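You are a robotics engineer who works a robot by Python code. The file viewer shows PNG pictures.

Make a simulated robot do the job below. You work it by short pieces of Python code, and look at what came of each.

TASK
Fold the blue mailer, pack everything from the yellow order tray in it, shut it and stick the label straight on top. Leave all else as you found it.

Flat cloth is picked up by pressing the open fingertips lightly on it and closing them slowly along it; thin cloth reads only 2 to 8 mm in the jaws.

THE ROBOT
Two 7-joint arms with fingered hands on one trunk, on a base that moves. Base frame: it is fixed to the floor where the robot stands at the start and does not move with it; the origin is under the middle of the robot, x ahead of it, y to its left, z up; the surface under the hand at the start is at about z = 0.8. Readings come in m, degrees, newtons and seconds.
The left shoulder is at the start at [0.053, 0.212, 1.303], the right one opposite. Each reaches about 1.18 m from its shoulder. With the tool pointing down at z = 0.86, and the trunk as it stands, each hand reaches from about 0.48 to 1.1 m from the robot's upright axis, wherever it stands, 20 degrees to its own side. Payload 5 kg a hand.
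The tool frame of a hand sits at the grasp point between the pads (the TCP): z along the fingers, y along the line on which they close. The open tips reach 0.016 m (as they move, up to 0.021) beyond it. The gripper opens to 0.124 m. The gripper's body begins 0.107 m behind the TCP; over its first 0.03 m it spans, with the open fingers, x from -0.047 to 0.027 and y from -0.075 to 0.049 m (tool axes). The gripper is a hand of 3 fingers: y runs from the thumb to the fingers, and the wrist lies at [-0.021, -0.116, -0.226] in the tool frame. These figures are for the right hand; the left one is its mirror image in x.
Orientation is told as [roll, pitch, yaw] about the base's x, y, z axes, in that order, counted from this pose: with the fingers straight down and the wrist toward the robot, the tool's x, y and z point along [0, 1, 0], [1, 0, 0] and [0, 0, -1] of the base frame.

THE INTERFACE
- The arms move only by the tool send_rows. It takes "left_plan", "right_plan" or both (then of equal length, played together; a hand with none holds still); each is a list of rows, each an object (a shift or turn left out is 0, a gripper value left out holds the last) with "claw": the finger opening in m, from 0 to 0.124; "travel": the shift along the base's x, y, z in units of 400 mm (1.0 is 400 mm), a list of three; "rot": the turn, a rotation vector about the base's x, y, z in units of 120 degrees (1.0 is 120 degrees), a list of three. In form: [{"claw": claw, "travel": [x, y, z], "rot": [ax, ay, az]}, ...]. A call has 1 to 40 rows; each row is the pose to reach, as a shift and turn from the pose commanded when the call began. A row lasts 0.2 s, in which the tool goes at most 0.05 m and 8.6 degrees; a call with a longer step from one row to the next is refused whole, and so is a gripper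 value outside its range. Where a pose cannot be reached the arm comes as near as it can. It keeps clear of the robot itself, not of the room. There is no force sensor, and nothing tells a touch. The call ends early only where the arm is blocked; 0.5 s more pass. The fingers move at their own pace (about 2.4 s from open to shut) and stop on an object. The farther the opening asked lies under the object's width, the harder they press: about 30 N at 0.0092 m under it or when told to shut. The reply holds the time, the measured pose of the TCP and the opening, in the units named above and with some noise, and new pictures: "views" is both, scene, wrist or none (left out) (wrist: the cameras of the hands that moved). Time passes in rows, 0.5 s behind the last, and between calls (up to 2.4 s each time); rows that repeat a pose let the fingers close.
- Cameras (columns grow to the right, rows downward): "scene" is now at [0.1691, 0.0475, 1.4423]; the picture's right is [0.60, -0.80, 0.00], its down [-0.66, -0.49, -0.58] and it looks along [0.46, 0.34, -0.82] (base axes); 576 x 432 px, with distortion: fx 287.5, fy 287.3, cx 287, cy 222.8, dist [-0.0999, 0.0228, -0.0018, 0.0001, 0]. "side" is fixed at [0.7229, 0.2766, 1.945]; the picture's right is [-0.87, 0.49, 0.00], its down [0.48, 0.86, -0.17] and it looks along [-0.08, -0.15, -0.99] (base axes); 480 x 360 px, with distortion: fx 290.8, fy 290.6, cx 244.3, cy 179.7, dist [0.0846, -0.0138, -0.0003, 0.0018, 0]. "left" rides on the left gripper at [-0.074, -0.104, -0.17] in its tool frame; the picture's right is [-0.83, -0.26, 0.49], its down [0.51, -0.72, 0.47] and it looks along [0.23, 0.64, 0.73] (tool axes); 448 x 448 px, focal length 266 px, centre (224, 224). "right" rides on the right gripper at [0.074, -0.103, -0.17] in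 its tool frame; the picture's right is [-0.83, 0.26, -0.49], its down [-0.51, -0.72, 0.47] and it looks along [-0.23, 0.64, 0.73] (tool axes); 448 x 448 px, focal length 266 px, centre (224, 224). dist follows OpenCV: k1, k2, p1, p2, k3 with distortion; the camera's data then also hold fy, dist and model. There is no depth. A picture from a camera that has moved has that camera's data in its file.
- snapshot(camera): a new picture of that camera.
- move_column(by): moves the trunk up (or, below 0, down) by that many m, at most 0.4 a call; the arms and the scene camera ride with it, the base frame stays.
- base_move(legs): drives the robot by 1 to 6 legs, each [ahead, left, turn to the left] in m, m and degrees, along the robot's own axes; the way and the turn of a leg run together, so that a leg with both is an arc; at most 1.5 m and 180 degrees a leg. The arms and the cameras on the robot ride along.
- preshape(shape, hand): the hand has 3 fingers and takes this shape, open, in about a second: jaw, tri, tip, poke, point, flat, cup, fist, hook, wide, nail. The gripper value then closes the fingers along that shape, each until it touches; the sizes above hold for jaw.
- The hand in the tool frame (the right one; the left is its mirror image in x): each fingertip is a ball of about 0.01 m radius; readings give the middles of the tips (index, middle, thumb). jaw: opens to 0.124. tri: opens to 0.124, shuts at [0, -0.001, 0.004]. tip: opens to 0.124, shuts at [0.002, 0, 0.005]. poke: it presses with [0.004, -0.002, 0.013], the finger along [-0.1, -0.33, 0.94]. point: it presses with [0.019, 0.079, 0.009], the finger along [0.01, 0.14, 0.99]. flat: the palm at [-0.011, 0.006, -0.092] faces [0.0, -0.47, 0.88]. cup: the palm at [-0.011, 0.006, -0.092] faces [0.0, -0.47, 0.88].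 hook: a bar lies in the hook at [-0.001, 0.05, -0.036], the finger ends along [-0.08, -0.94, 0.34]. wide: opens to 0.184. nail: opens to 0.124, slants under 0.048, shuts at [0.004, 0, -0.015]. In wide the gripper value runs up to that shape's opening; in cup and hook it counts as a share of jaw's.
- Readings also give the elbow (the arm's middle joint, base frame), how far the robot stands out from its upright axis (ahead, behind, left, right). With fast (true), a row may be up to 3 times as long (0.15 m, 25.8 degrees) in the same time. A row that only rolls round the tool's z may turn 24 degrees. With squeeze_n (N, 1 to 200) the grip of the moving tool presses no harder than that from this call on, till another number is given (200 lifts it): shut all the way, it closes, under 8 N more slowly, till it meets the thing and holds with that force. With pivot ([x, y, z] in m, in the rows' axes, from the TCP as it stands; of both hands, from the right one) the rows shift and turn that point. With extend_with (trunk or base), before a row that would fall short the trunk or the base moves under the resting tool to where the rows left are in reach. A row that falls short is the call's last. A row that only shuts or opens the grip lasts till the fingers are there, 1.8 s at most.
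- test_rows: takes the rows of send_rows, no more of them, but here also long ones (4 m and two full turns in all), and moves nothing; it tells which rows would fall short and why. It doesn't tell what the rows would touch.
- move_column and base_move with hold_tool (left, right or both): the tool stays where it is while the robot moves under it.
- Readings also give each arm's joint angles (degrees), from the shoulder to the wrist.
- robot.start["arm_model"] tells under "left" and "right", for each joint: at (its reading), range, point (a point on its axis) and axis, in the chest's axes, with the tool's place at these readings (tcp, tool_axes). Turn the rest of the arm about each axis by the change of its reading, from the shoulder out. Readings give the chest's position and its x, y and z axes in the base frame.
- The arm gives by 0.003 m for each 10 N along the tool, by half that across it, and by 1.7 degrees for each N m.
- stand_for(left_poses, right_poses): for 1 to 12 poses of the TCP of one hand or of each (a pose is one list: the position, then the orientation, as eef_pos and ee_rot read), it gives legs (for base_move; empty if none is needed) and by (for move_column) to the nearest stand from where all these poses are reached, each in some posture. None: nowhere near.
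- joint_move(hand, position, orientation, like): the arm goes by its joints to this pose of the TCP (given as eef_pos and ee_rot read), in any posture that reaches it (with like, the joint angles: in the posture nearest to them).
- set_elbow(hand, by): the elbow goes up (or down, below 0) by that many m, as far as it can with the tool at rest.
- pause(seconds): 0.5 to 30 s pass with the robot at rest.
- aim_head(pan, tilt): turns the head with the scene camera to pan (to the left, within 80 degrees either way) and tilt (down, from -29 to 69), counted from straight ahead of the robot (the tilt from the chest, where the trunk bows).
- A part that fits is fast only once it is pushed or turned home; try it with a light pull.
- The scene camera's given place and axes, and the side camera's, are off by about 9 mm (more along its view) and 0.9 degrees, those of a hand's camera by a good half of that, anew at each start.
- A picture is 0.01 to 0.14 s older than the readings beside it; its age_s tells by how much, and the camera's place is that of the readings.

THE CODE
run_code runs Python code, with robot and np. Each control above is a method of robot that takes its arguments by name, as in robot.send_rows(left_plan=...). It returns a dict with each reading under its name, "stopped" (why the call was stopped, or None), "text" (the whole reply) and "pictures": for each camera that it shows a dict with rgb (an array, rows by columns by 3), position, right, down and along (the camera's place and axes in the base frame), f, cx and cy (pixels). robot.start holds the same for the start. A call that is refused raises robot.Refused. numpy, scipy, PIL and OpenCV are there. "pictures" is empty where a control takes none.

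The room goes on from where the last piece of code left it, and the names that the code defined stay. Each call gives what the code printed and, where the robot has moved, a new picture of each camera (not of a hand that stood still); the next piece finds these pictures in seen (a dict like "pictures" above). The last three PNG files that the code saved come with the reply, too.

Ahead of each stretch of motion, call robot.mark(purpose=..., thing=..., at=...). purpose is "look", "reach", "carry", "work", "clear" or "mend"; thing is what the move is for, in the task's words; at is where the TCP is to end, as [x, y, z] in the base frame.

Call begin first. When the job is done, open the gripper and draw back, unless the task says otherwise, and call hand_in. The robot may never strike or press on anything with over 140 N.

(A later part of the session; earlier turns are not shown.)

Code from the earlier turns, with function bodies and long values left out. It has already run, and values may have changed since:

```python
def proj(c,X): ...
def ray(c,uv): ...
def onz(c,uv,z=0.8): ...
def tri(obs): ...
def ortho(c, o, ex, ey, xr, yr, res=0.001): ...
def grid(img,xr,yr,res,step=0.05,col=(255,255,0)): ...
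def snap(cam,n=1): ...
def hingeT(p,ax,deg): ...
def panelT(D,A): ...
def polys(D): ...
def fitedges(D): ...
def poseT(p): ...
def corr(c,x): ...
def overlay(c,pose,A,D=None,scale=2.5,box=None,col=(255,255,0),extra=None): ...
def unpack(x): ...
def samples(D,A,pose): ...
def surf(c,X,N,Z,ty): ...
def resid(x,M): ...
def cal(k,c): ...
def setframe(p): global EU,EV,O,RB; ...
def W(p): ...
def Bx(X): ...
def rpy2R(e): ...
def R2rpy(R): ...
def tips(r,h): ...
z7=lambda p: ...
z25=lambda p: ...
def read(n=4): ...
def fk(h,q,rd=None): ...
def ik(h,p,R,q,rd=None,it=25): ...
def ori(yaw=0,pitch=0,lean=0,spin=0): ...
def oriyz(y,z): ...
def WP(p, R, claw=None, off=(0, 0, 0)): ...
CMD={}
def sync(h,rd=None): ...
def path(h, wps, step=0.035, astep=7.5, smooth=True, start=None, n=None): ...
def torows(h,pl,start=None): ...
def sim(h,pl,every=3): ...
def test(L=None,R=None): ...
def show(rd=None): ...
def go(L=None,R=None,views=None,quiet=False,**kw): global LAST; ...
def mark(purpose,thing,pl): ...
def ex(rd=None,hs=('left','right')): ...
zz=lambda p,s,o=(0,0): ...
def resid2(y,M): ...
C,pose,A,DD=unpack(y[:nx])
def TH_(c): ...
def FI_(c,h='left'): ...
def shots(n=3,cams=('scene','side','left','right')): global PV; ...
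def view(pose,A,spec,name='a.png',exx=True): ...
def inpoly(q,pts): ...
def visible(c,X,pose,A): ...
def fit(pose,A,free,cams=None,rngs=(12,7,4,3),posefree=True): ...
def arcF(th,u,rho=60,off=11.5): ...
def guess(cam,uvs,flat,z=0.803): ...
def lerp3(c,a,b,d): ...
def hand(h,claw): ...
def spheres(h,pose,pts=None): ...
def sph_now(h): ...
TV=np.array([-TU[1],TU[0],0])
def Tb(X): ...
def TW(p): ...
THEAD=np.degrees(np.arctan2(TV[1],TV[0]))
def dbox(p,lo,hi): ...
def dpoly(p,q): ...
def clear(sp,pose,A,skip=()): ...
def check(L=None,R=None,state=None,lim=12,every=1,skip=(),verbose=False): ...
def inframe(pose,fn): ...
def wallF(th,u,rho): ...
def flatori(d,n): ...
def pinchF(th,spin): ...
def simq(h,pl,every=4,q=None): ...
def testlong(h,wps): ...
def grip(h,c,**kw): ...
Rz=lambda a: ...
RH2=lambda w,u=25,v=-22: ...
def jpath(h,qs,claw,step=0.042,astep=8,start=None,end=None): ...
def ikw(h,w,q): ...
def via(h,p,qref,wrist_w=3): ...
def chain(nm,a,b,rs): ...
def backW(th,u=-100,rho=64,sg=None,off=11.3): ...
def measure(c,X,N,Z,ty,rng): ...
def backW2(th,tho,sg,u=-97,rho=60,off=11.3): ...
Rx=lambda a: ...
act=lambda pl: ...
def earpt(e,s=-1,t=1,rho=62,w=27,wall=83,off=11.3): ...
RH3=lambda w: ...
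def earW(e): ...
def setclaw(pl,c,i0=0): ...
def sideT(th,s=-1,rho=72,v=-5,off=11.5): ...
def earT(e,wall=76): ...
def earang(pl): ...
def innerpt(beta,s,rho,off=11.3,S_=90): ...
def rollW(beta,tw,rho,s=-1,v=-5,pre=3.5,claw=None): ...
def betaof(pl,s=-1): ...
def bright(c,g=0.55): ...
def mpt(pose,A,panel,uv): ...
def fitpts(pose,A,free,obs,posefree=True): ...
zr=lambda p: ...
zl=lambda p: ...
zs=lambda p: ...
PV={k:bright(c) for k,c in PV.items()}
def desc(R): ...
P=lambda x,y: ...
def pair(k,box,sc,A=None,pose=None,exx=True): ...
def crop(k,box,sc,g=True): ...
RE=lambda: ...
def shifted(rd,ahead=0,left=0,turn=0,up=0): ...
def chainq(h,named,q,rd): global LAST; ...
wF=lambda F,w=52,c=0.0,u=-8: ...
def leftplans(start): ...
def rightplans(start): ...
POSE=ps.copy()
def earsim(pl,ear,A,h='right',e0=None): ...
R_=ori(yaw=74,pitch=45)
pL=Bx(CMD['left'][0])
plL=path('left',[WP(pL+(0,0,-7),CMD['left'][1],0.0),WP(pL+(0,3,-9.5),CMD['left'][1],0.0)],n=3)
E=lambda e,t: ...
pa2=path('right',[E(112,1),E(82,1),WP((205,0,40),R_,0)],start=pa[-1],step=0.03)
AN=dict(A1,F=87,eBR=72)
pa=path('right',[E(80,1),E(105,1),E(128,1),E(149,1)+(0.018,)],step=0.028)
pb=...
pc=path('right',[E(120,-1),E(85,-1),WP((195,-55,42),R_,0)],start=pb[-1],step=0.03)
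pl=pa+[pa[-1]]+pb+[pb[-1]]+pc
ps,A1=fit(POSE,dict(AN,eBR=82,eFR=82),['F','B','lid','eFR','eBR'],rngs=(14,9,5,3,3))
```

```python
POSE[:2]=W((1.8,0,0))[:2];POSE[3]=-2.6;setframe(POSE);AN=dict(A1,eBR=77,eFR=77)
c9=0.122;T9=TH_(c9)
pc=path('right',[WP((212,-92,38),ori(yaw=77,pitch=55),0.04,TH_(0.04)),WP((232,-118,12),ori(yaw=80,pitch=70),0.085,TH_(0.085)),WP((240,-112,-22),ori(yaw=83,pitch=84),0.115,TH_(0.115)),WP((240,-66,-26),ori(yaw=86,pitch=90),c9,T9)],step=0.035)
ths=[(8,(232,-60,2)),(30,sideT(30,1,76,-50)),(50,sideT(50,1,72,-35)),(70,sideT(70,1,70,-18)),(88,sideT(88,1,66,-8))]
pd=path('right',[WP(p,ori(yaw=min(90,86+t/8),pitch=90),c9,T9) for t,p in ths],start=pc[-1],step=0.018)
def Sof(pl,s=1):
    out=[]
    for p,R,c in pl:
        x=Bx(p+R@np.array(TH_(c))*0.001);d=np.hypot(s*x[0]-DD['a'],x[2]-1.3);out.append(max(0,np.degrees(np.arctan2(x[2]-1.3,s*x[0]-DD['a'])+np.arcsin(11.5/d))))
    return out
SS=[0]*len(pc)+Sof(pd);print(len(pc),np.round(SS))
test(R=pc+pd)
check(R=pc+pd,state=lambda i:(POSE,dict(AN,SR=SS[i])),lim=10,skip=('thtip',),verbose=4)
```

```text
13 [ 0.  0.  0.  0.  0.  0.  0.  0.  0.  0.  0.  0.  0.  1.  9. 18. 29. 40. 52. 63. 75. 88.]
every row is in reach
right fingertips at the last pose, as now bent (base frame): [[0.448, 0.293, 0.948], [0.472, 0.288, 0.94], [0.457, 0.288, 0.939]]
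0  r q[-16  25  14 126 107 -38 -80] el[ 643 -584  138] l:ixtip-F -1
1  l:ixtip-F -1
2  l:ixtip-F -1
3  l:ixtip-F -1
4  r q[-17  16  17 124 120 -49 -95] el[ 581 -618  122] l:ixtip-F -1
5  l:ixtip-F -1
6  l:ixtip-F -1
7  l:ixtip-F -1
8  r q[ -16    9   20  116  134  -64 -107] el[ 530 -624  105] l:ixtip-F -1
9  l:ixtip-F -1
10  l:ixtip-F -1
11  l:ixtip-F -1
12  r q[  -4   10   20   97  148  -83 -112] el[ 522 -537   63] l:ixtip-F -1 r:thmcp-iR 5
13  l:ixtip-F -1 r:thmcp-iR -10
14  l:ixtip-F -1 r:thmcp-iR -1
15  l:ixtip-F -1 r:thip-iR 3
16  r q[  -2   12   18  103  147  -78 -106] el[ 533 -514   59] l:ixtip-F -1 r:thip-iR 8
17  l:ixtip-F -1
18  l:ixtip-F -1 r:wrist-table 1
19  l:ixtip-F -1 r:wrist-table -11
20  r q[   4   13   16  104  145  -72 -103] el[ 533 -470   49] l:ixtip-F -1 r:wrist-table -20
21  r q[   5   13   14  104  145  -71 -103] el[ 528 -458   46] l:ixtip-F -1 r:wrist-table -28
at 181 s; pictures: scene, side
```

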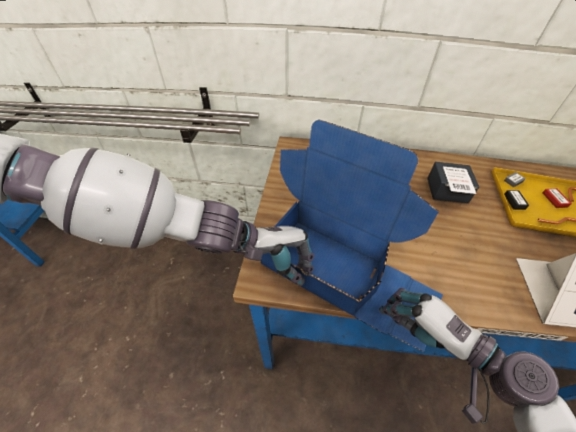

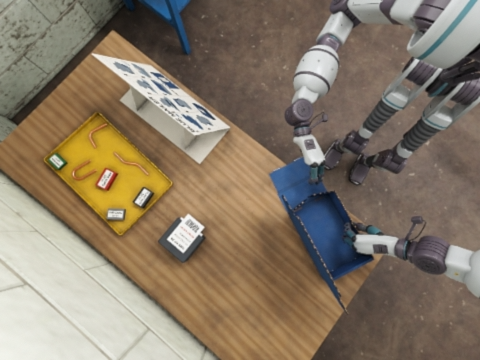

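```python
ths=[(8,(232,-62,2)),(30,sideT(30,1,76,-58)),(50,sideT(50,1,72,-55)),(70,sideT(70,1,70,-53)),(88,sideT(88,1,68,-52,10.5))]
pc=path('right',[WP((212,-92,38),ori(yaw=77,pitch=55),0.04,TH_(0.04)),WP((232,-118,12),ori(yaw=80,pitch=70),0.085,TH_(0.085)),WP((240,-112,-22),ori(yaw=82,pitch=84),0.115,TH_(0.115)),WP((240,-66,-26),ori(yaw=83,pitch=90),c9,T9)],step=0.035)
pd=path('right',[WP(p,ori(yaw=83,pitch=90 if t<60 else 90+(t-60)/4),c9,T9) for t,p in ths],start=pc[-1],step=0.018)
SS=[0]*len(pc)+Sof(pd)
def yawed(w,dy):
    p,R,c=w[:3];th=p+R@np.array(TH_(c))*0.001;return (th+Rz(dy)@(p-th),Rz(dy)@R,c)
pe0=setclaw(path('right',[WP(sideT(88,1,68,-52,10.5),ori(yaw=83,pitch=99),0.062,TH_(0.062))],start=pd[-1],n=7),0.062)
rw=[(0,67,-52,-7),(30,63,-48,-5),(60,58,-35,-2),(90,52,-15,0),(118,45,0,0)]
pe=path('right',[yawed(rollW(b_,tw,58,s=1,v=v_,pre=1,claw=0.062),dy) for b_,tw,v_,dy in rw],start=pe0[-1],step=0.016,astep=6)
for b_,tw,v_,dy in rw: w_=rollW(b_,tw,58,s=1,pre=1);print(b_,Bx(w_[0]).round(),desc(w_[1]),round(w_[2],3))
BB=betaof(pe,1);print(np.round(BB))
n0=len(SS)+len(pe0)
def stt(i):
    if i<len(SS): return POSE,dict(AN,SR=SS[i])
    if i<n0: return POSE,dict(AN,SR=88,eBR=89,eFR=89)
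    b_=BB[i-n0];return POSE,dict(AN,SR=90,eBR=90,eFR=90,rR=b_/2,iR=b_/2)
test(R=pc+pd+pe0+pe)
check(R=pc+pd+pe0+pe,state=stt,lim=14,skip=('thtip','ixtip','mdtip'),verbose=6)
```

```text
0 [148.  -5. 107.] y[0.01 0.   1.  ] z[-1.   -0.    0.01] 0.059
30 [132.  -5. 105.] y[-0.36  0.    0.93] z[-0.93 -0.   -0.36] 0.066
60 [118.  -5.  95.] y[-0.65  0.    0.76] z[-0.76 -0.   -0.65] 0.069
90 [109.  -5.  78.] y[-0.85 -0.    0.53] z[-0.53 -0.   -0.85] 0.066
118 [109.  -5.  60.] y[-0.95  0.    0.3 ] z[-0.3  -0.   -0.95] 0.055
[  0.   4.  12.  20.  28.  36.  45.  55.  64.  74.  85.  94. 105. 115.]
every row is in reach
right fingertips at the last pose, as now bent (base frame): [[0.458, 0.337, 0.859], [0.481, 0.327, 0.86], [0.466, 0.326, 0.861]]
0  r q[-16  25  14 126 107 -38 -80] el[ 643 -584  138] l:thip-F 2
1  l:thip-F 2
2  l:thip-F 2
3  l:thip-F 2
4  l:thip-F 2
5  l:thip-F 2
6  r q[ -17   12   19  121  127  -56 -102] el[ 551 -628  115] l:thip-F 2
7  l:thip-F 2
8  l:thip-F 2
9  l:thip-F 2
10  l:thip-F 2
11  l:thip-F 2
12  r q[  -5    9   21   98  148  -82 -113] el[ 511 -546   63] l:thip-F 2 r:thmcp-iR 5
13  l:thip-F 2 r:thmcp-iR -10
14  l:thip-F 2 r:thmcp-iR -1
15  l:thip-F 2 r:thip-iR 3
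16  l:thip-F 2 r:thip-iR 8
17  l:thip-F 2 r:thip-iR 13
18  r q[  -3    8   18  109  145  -71 -108] el[ 500 -536   57] l:thip-F 2
19  l:thip-F 2
20  l:thip-F 2
21  l:thip-F 2
22  l:thip-F 2
23  l:thip-F 2
24  r q[   1    4   16  104  148  -75 -112] el[ 461 -511   43] l:thip-F 2
25  l:thip-F 2
26  l:thip-F 2 r:flange-table 13
27  l:thip-F 2 r:flange-table 12
28  l:thip-F 2
29  l:thip-F 2 r:ixdip-iR 13
30  r q[  -2   10   14  111  137  -63 -106] el[ 518 -523   58] l:thip-F 2 r:ixdip-iR 13
31  l:thip-F 2 r:ixdip-iR 13
32  l:thip-F 2 r:ixdip-iR 13
33  l:thip-F 2 r:ixdip-iR 14
34  l:thip-F 2 r:ixdip-iR 14
35  l:thip-F 2
36  r q[  0  39   1 123 108 -38 -71] el[ 712 -439  141] l:thip-F 2
37  l:thip-F 2
38  l:thip-F 2 r:thip-SR 13
39  l:thip-F 2 r:thip-SR 13
40  l:thip-F 2 r:thip-SR 13
41  r q[ 20  54 -18 124  73 -46 -27] el[ 773 -299  213] l:thip-F 2 r:thip-SR 12
at 181 s; pictures: scene, side
```

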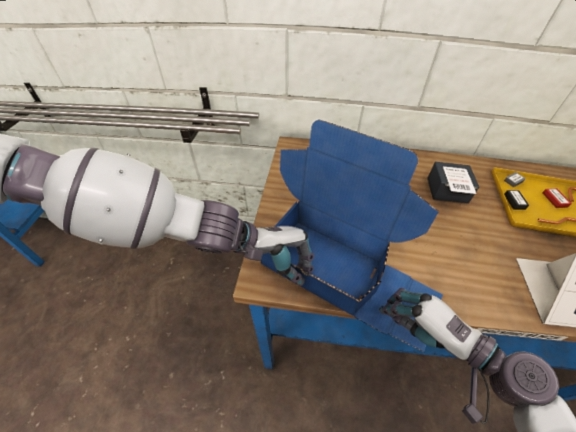

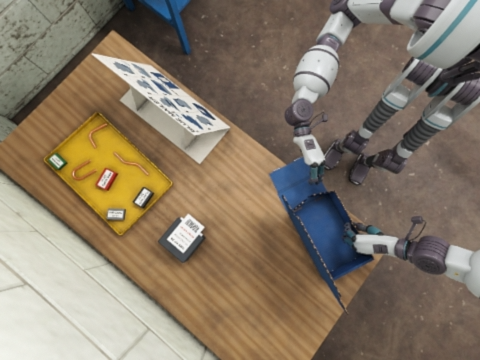

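```python
def lead(pl,k): return [(p,R,pl[min(i+k,len(pl)-1)][2]) for i,(p,R,c) in enumerate(pl)]
pl=lead(pc,2)+pd
mark('work','right side wall of the blue mailer',pl)
go(R=pl)
shots(3);PB={k:bright(PV[k]) for k in PV}
ps,A1=fit(POSE,dict(AN,eBR=88,eFR=88,SR=87),['F','B','lid','SR','iR'],rngs=(14,9,5,3,3))
view(ps,A1,[('scene',4,(240,160,460,360)),('side',6,(260,140,400,280))],'b.png')
view(ps,A1,[('left',1.9,(0,0,448,448)),('right',1.9,(0,0,448,448))],'a.png')
```

```text
t 185.9 stopped None chest [ 227. -519.  510.]
l tcp [-10.371 -86.358  49.9  ] err [0.441 0.139 6.4  ] 0.5deg grip 0.0 tips [[-2.4, -79.2, 49.8], [-22.6, -78.9, 40.0], [-7.8, -96.3, 48.2]] el [-409. -449.  483.] q [ 111.   39. -127.  117.   40.  -15.   79.]
r tcp [157.697 -53.2   141.9  ] err [0.401 0.164 2.345] 0.3deg grip 0.1192 tips [[161.2, -62.9, 212.1], [163.1, -38.1, 212.6], [146.4, -50.9, 70.3]] el [ 514. -472.   47.] q [  -0.    5.   16.  108.  148.  -72. -111.]
[177, 15, 85, 17] rms 0.63 centre [-6.835  5.559  1.5  ] heading 2.3 {'F': 84.0, 'eFL': 90.0, 'B': 84.2, 'lid': 1.7, 'eBL': 90.0, 'eBR': 88.0, 'eFR': 88.0, 'SL': 90.0, 'rL': 90.0, 'iL': 90.0, 'SR': 87.7, 'iR': 0.1}
at 186 s; pictures: scene, right, side, b.png, a.png
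```

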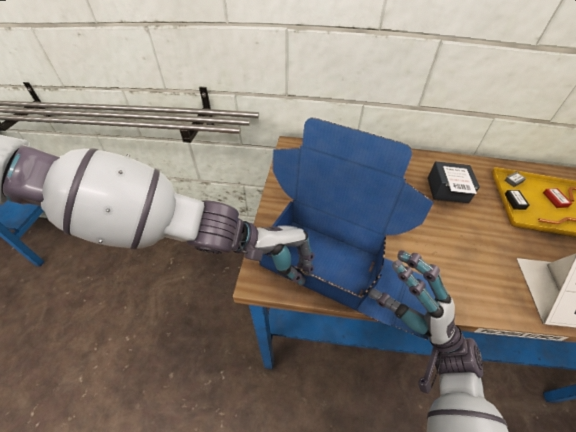

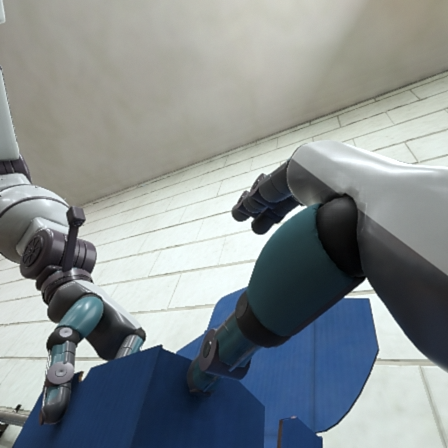

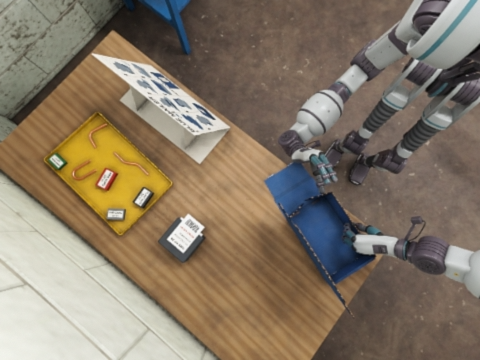

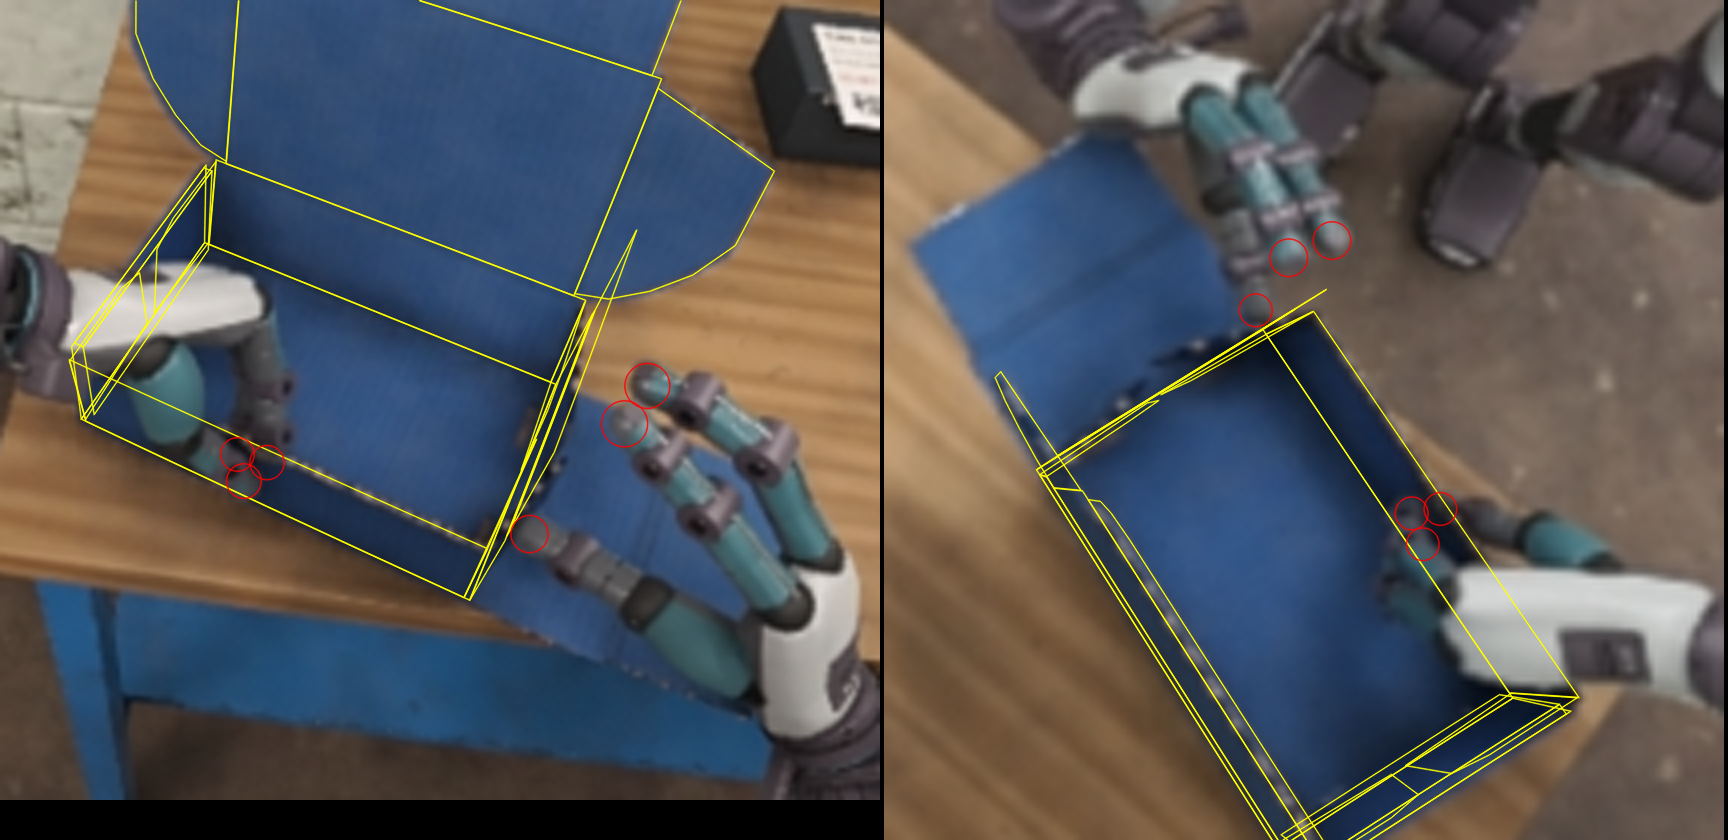

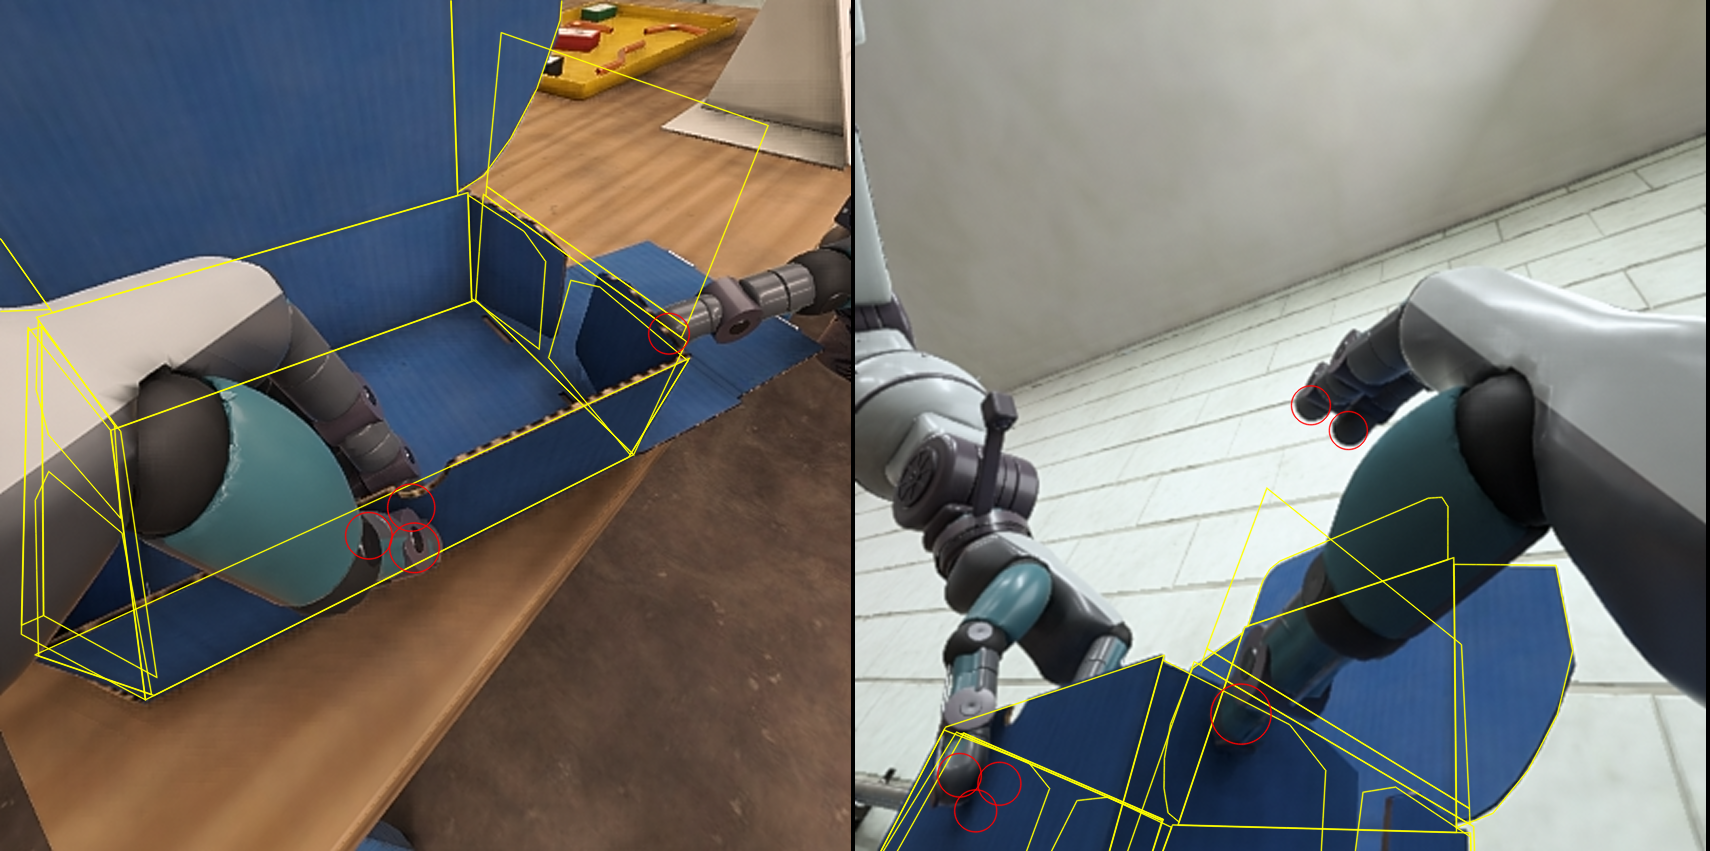

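```python
POSE=ps.copy();setframe(POSE);AN=dict(A1,eBR=77,eFR=77,SR=0,iR=0,F=85)
print(Tb(POSE[:3]),POSE[3]-THEAD)
pL,RL,_=CMD['left'];p1=pL+np.array([0,0,0.0075]);p2=p1-TV*0.017;p3=p2-np.array([0,0,0.0075])
plL=[CMD['left']]*2+path('left',[(p1,RL,0.0,0.005),(p2,Rz(-4)@RL,0.0,0.007),(p3,Rz(-4)@RL,0.0,0.005)],smooth=False)
plR=path('right',[WP((185,-100,62),ori(yaw=80,pitch=93),c9,T9),WP((220,-160,35),ori(yaw=76,pitch=88),c9,T9),WP((235,-178,-10),ori(yaw=76,pitch=86),c9,T9)],step=0.03)
test(L=plL,R=plR);check(L=plL,R=plR,state=(POSE,AN),lim=14,skip=('thtip','ixtip','mdtip','thip'),verbose=3)
```

```text
[200.637 135.757   1.5  ] -19.684590984637214
every row is in reach
left fingertips at the last pose, as now bent (base frame): [[0.375, 0.436, 0.843], [0.378, 0.456, 0.834], [0.359, 0.445, 0.842]]
right fingertips at the last pose, as now bent (base frame): [[0.303, 0.213, 0.933], [0.328, 0.209, 0.934], [0.31, 0.2, 0.792]]
0  l q[ 111   39 -127  117   40  -15   79] el[-352 -109  481] r q[  -4    7   17  109  148  -73 -110] el[ 493 -538   57] l:thprox-F 9
1  l:thprox-F 9
2  l:thprox-F 9
3  l q[ 112   39 -128  117   41  -14   79] el[-351 -108  490] r q[ -14    5   20  114  146  -74 -112] el[ 494 -622   95] l:ixdip-F 9
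4  l:ixdip-F 3
5  l:ixdip-F -3
6  l q[ 114   38 -131  118   42  -11   77] el[-346 -103  501] r q[ -16    5   20  110  145  -78 -116] el[ 492 -635  103] l:ixdip-F -6
7  l q[ 113   38 -131  117   41  -11   77] el[-346 -103  496] r q[ -16    5   20  110  145  -78 -116] el[ 492 -635  103] l:ixdip-F -6
at 186 s; pictures: scene, side
```

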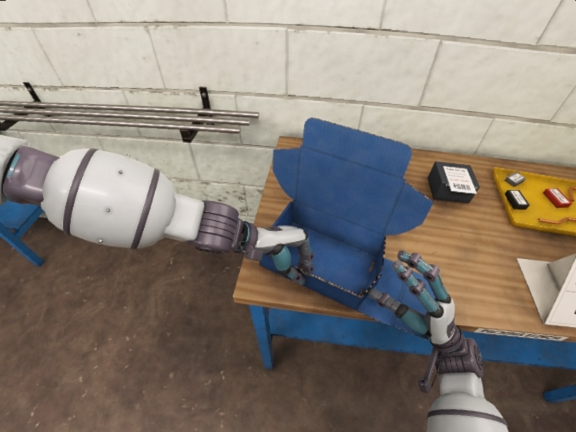

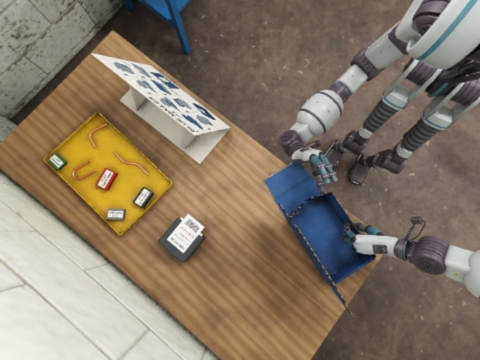

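```python
robot.mark(purpose='mend',thing='right side flap of the blue mailer',at=[float(v) for v in plR[-1][0]])
go(L=plL,R=plR)
shots(3);PB={k:bright(PV[k]) for k in PV}
g=POSE.copy();g[:2]-=TV[:2]*0.018;g[3]-=4
ps,A1=fit(g,AN,['F','B','lid','eBR','eFR'],rngs=(14,9,5,3,3))
print(Tb(ps[:3]),ps[3]-THEAD)
view(ps,A1,[('scene',4,(240,160,480,400)),('side',6,(260,110,400,280))],'b.png')
view(ps,A1,[('left',1.9,(0,0,448,448)),('right',1.9,(0,0,448,448))],'a.png')
```

```text
t 188.0 stopped None chest [ 187. -543.  509.]
l tcp [  -6.758 -106.876   50.   ] err [-0.606  0.505  6.5  ] 0.5deg grip 0.0 tips [[2.2, -101.0, 49.9], [-17.7, -97.6, 40.2], [-5.8, -117.0, 48.3]] el [-438. -411.  499.] q [ 114.   38. -130.  118.   42.  -12.   76.]
r tcp [ 234.248 -180.445   64.1  ] err [ 1.668 -3.049  2.6  ] 0.4deg grip 0.1191 tips [[223.8, -187.0, 134.0], [228.6, -162.6, 134.1], [236.4, -180.4, -8.4]] el [ 536. -629.  102.] q [ -16.    5.   20.  110.  145.  -78. -116.]
[196, 40, 102, 34] rms 0.66 centre [  9.597 -16.948   1.5  ] heading -1.7 {'F': 83.0, 'eFL': 90.0, 'B': 85.4, 'lid': 0.5, 'eBL': 90.0, 'eBR': 77.8, 'eFR': 78.1, 'SL': 90.0, 'rL': 90.0, 'iL': 90.0, 'SR': 0.0, 'iR': 0.0}
[203.964 116.567   1.5  ] -23.720260591051535
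at 188 s; pictures: scene, right, left, side, b.png, a.png
```

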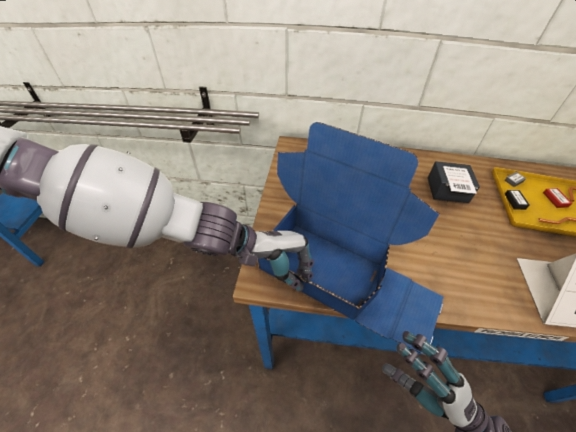

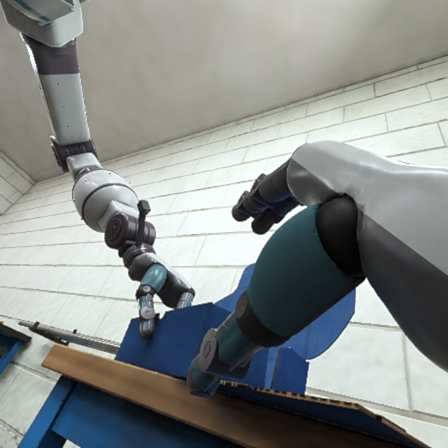

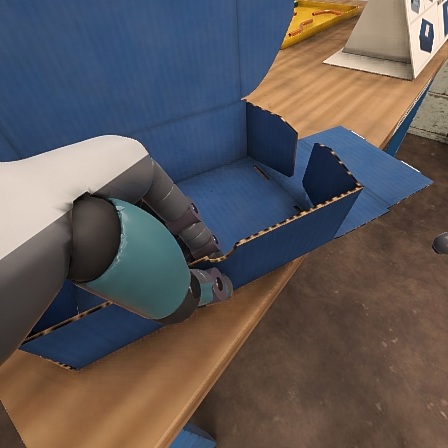

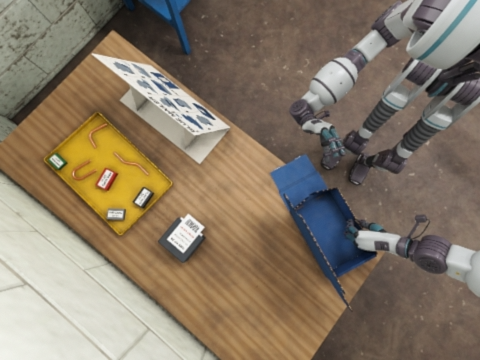

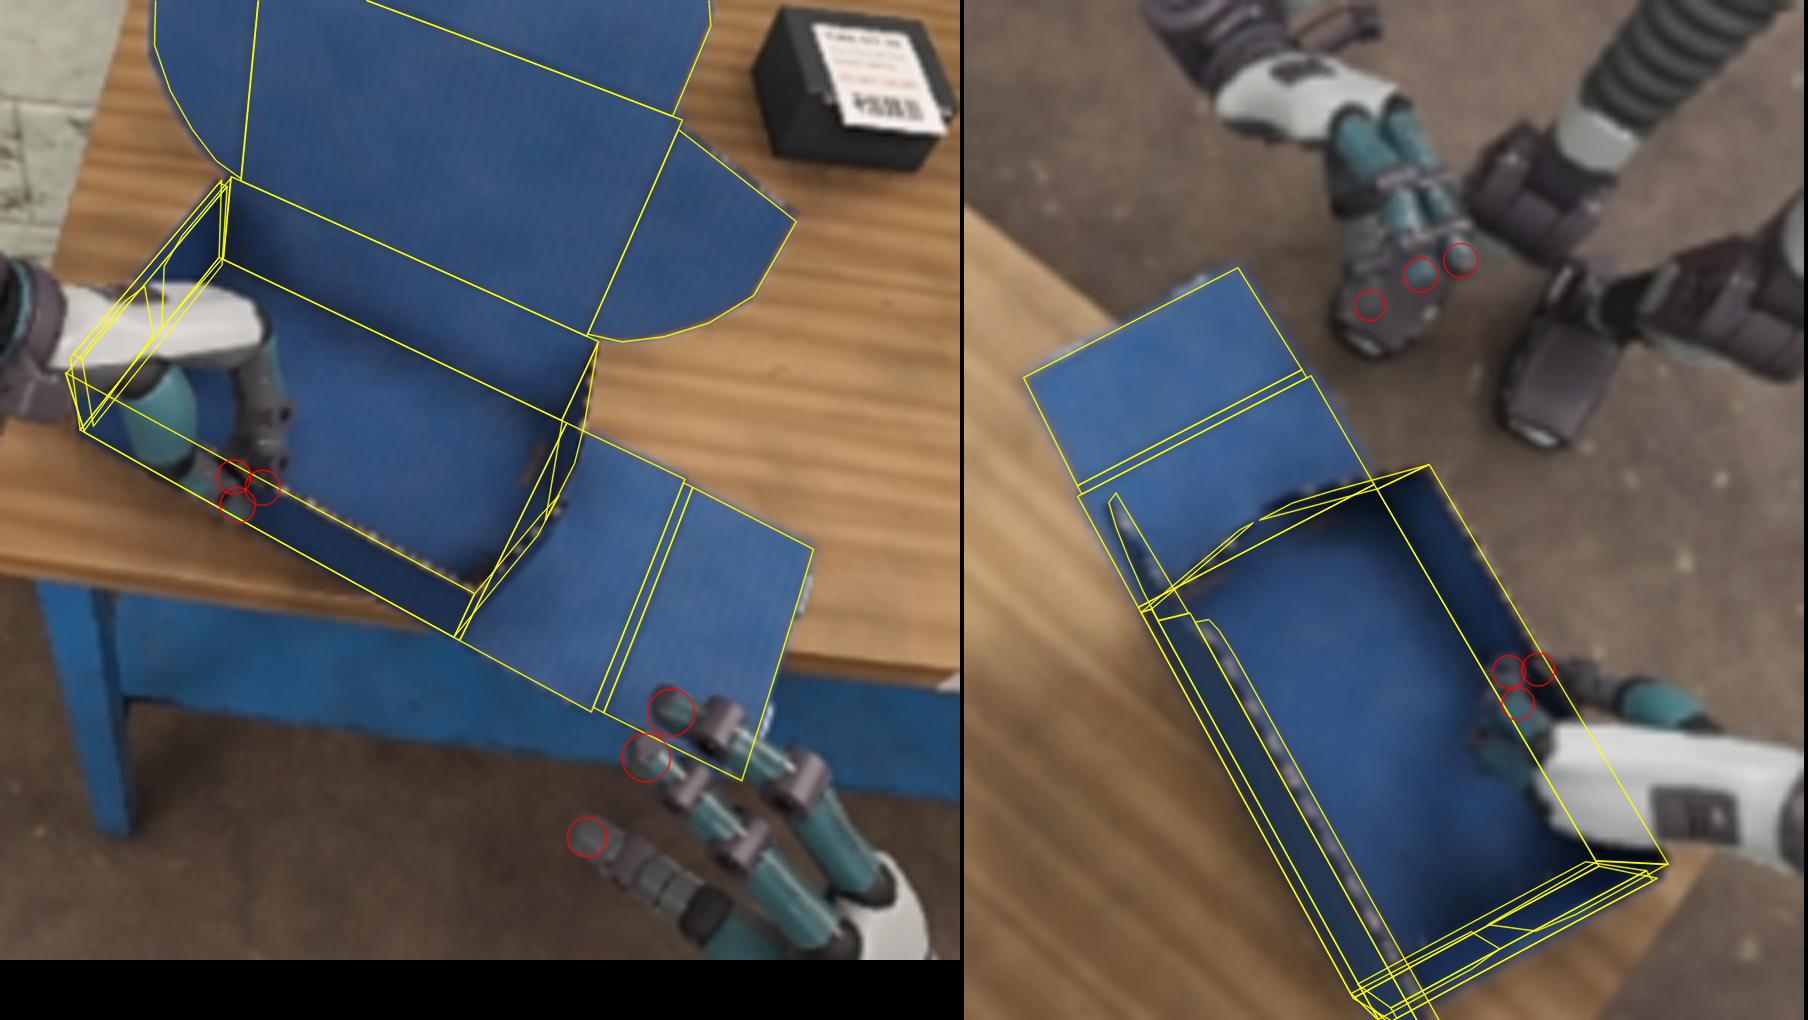

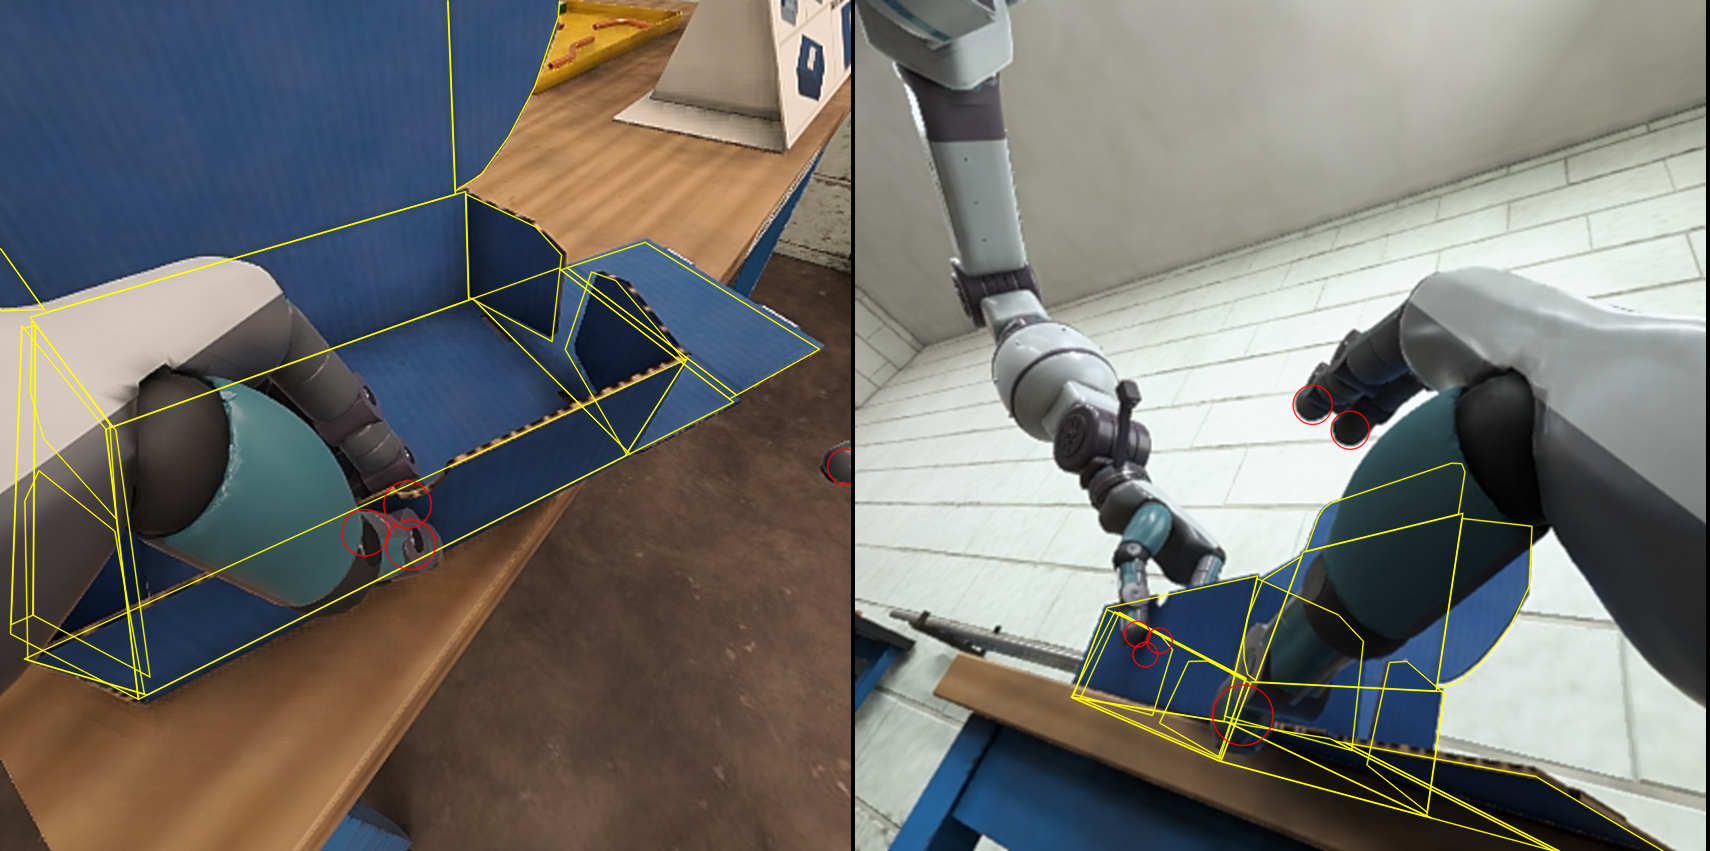

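```python
POSE=ps.copy();setframe(POSE);AN=dict(A1,F=83.5)
pc=path('right',[WP((236,-128,-45),ori(yaw=81,pitch=88),c9,T9),WP((236,-95,-54),ori(yaw=82,pitch=90),c9,T9),WP((236,-58,-48),ori(yaw=83,pitch=90),c9,T9)],step=0.024)
test(R=pc);check(R=pc,state=(POSE,AN),lim=25,skip=('thtip','ixtip','mdtip','thip','thprox','ixdip','mddip'))
robot.mark(purpose='reach',thing='underside of the right side flap',at=[float(v) for v in pc[-1][0]])
```

```text
every row is in reach
right fingertips at the last pose, as now bent (base frame): [[0.388, 0.201, 0.896], [0.413, 0.198, 0.897], [0.397, 0.198, 0.754]]
0  l:thmcp-F 10
1  l:thmcp-F 10
2  l:thmcp-F 10
3  l:thmcp-F 10
4  l:thmcp-F 10 r:thmid-iR 21
at 188 s; pictures: scene, side
```

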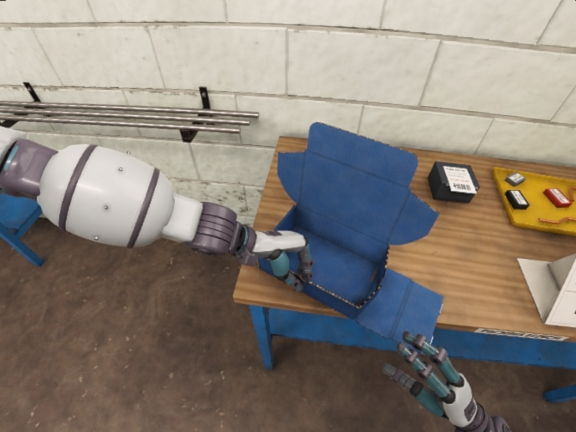

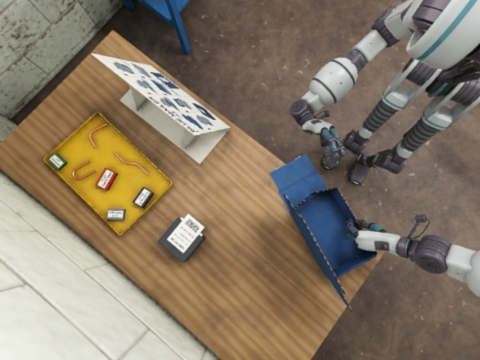

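```python
pc=path('right',[WP((236,-128,-45),ori(yaw=81,pitch=88),c9,T9),WP((236,-95,-56),ori(yaw=83,pitch=90),c9,T9),WP((236,-52,-52),ori(yaw=85,pitch=90),c9,T9)],step=0.022)
pd1=path('right',[WP((235,-48,-20),ori(yaw=85,pitch=90),c9,T9),WP((228,-46,5),ori(yaw=85,pitch=90),c9,T9),WP(sideT(30,1,76,-46),ori(yaw=85,pitch=90),c9,T9)],start=pc[-1],step=0.018)
SS=[0]*len(pc)+Sof(pd1)
test(R=pc+pd1);check(R=pc+pd1,state=lambda i:(POSE,dict(AN,SR=SS[i])),lim=14,skip=('thtip','ixtip','mdtip','thip','thprox','ixdip','mddip'))
robot.mark(purpose='work',thing='right side wall of the blue mailer',at=[float(v) for v in pd1[-1][0]])
go(R=pc+pd1)
shots(3);PB={k:bright(PV[k]) for k in PV}
ps,A1=fit(POSE,dict(AN,SR=28),['F','B','lid','SR','iR','eBR','eFR'],rngs=(14,9,5,3,3))
view(ps,A1,[('scene',4,(240,160,480,400)),('side',6,(260,110,400,280))],'b.png')
view(ps,A1,[('left',1.9,(0,0,448,448)),('right',1.9,(0,0,448,448))],'a.png')
```

```text
every row is in reach
right fingertips at the last pose, as now bent (base frame): [[0.401, 0.231, 0.973], [0.426, 0.229, 0.974], [0.41, 0.228, 0.831]]
0  l:thmcp-F 10
1  l:thmcp-F 10
2  l:thmcp-F 10
3  l:thmcp-F 10
4  l:thmcp-F 10
5  l:thmcp-F 10
6  l:thmcp-F 10 r:thmid-iR 12
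7  l:thmcp-F 10 r:thmcp-iR 1
8  l:thmcp-F 10 r:thmcp-iR -8
9  l:thmcp-F 10 r:thmid-iR -1
10  l:thmcp-F 10 r:thmid-iR 7
11  l:thmcp-F 10
t 190.8 stopped None chest [ 214. -512.  510.]
l tcp [ -9.465 -91.541  49.5  ] err [-0.12  -0.224  6.   ] 0.3deg grip 0.0003 tips [[-2.8, -85.0, 47.6], [-19.8, -83.0, 40.5], [-9.2, -101.7, 47.1]] el [-416. -422.  502.] q [ 114.   38. -130.  118.   42.  -12.   76.]
r tcp [209.549 -45.011 102.2  ] err [2.172 1.207 1.359] 0.4deg grip 0.1169 tips [[204.3, -53.4, 172.5], [205.5, -28.6, 172.6], [209.0, -44.9, 28.1]] el [ 560. -464.   66.] q [  -4.   11.   19.  105.  148.  -75. -109.]
[177, 24, 103, 38] rms 0.63 centre [ 1.561 -0.793  1.5  ] heading -1.4 {'F': 83.3, 'eFL': 90.0, 'B': 84.4, 'lid': 1.5, 'eBL': 90.0, 'eBR': 81.6, 'eFR': 80.0, 'SL': 90.0, 'rL': 90.0, 'iL': 90.0, 'SR': 26.5, 'iR': 7.8}
at 191 s; pictures: scene, right, side, b.png, a.png
```

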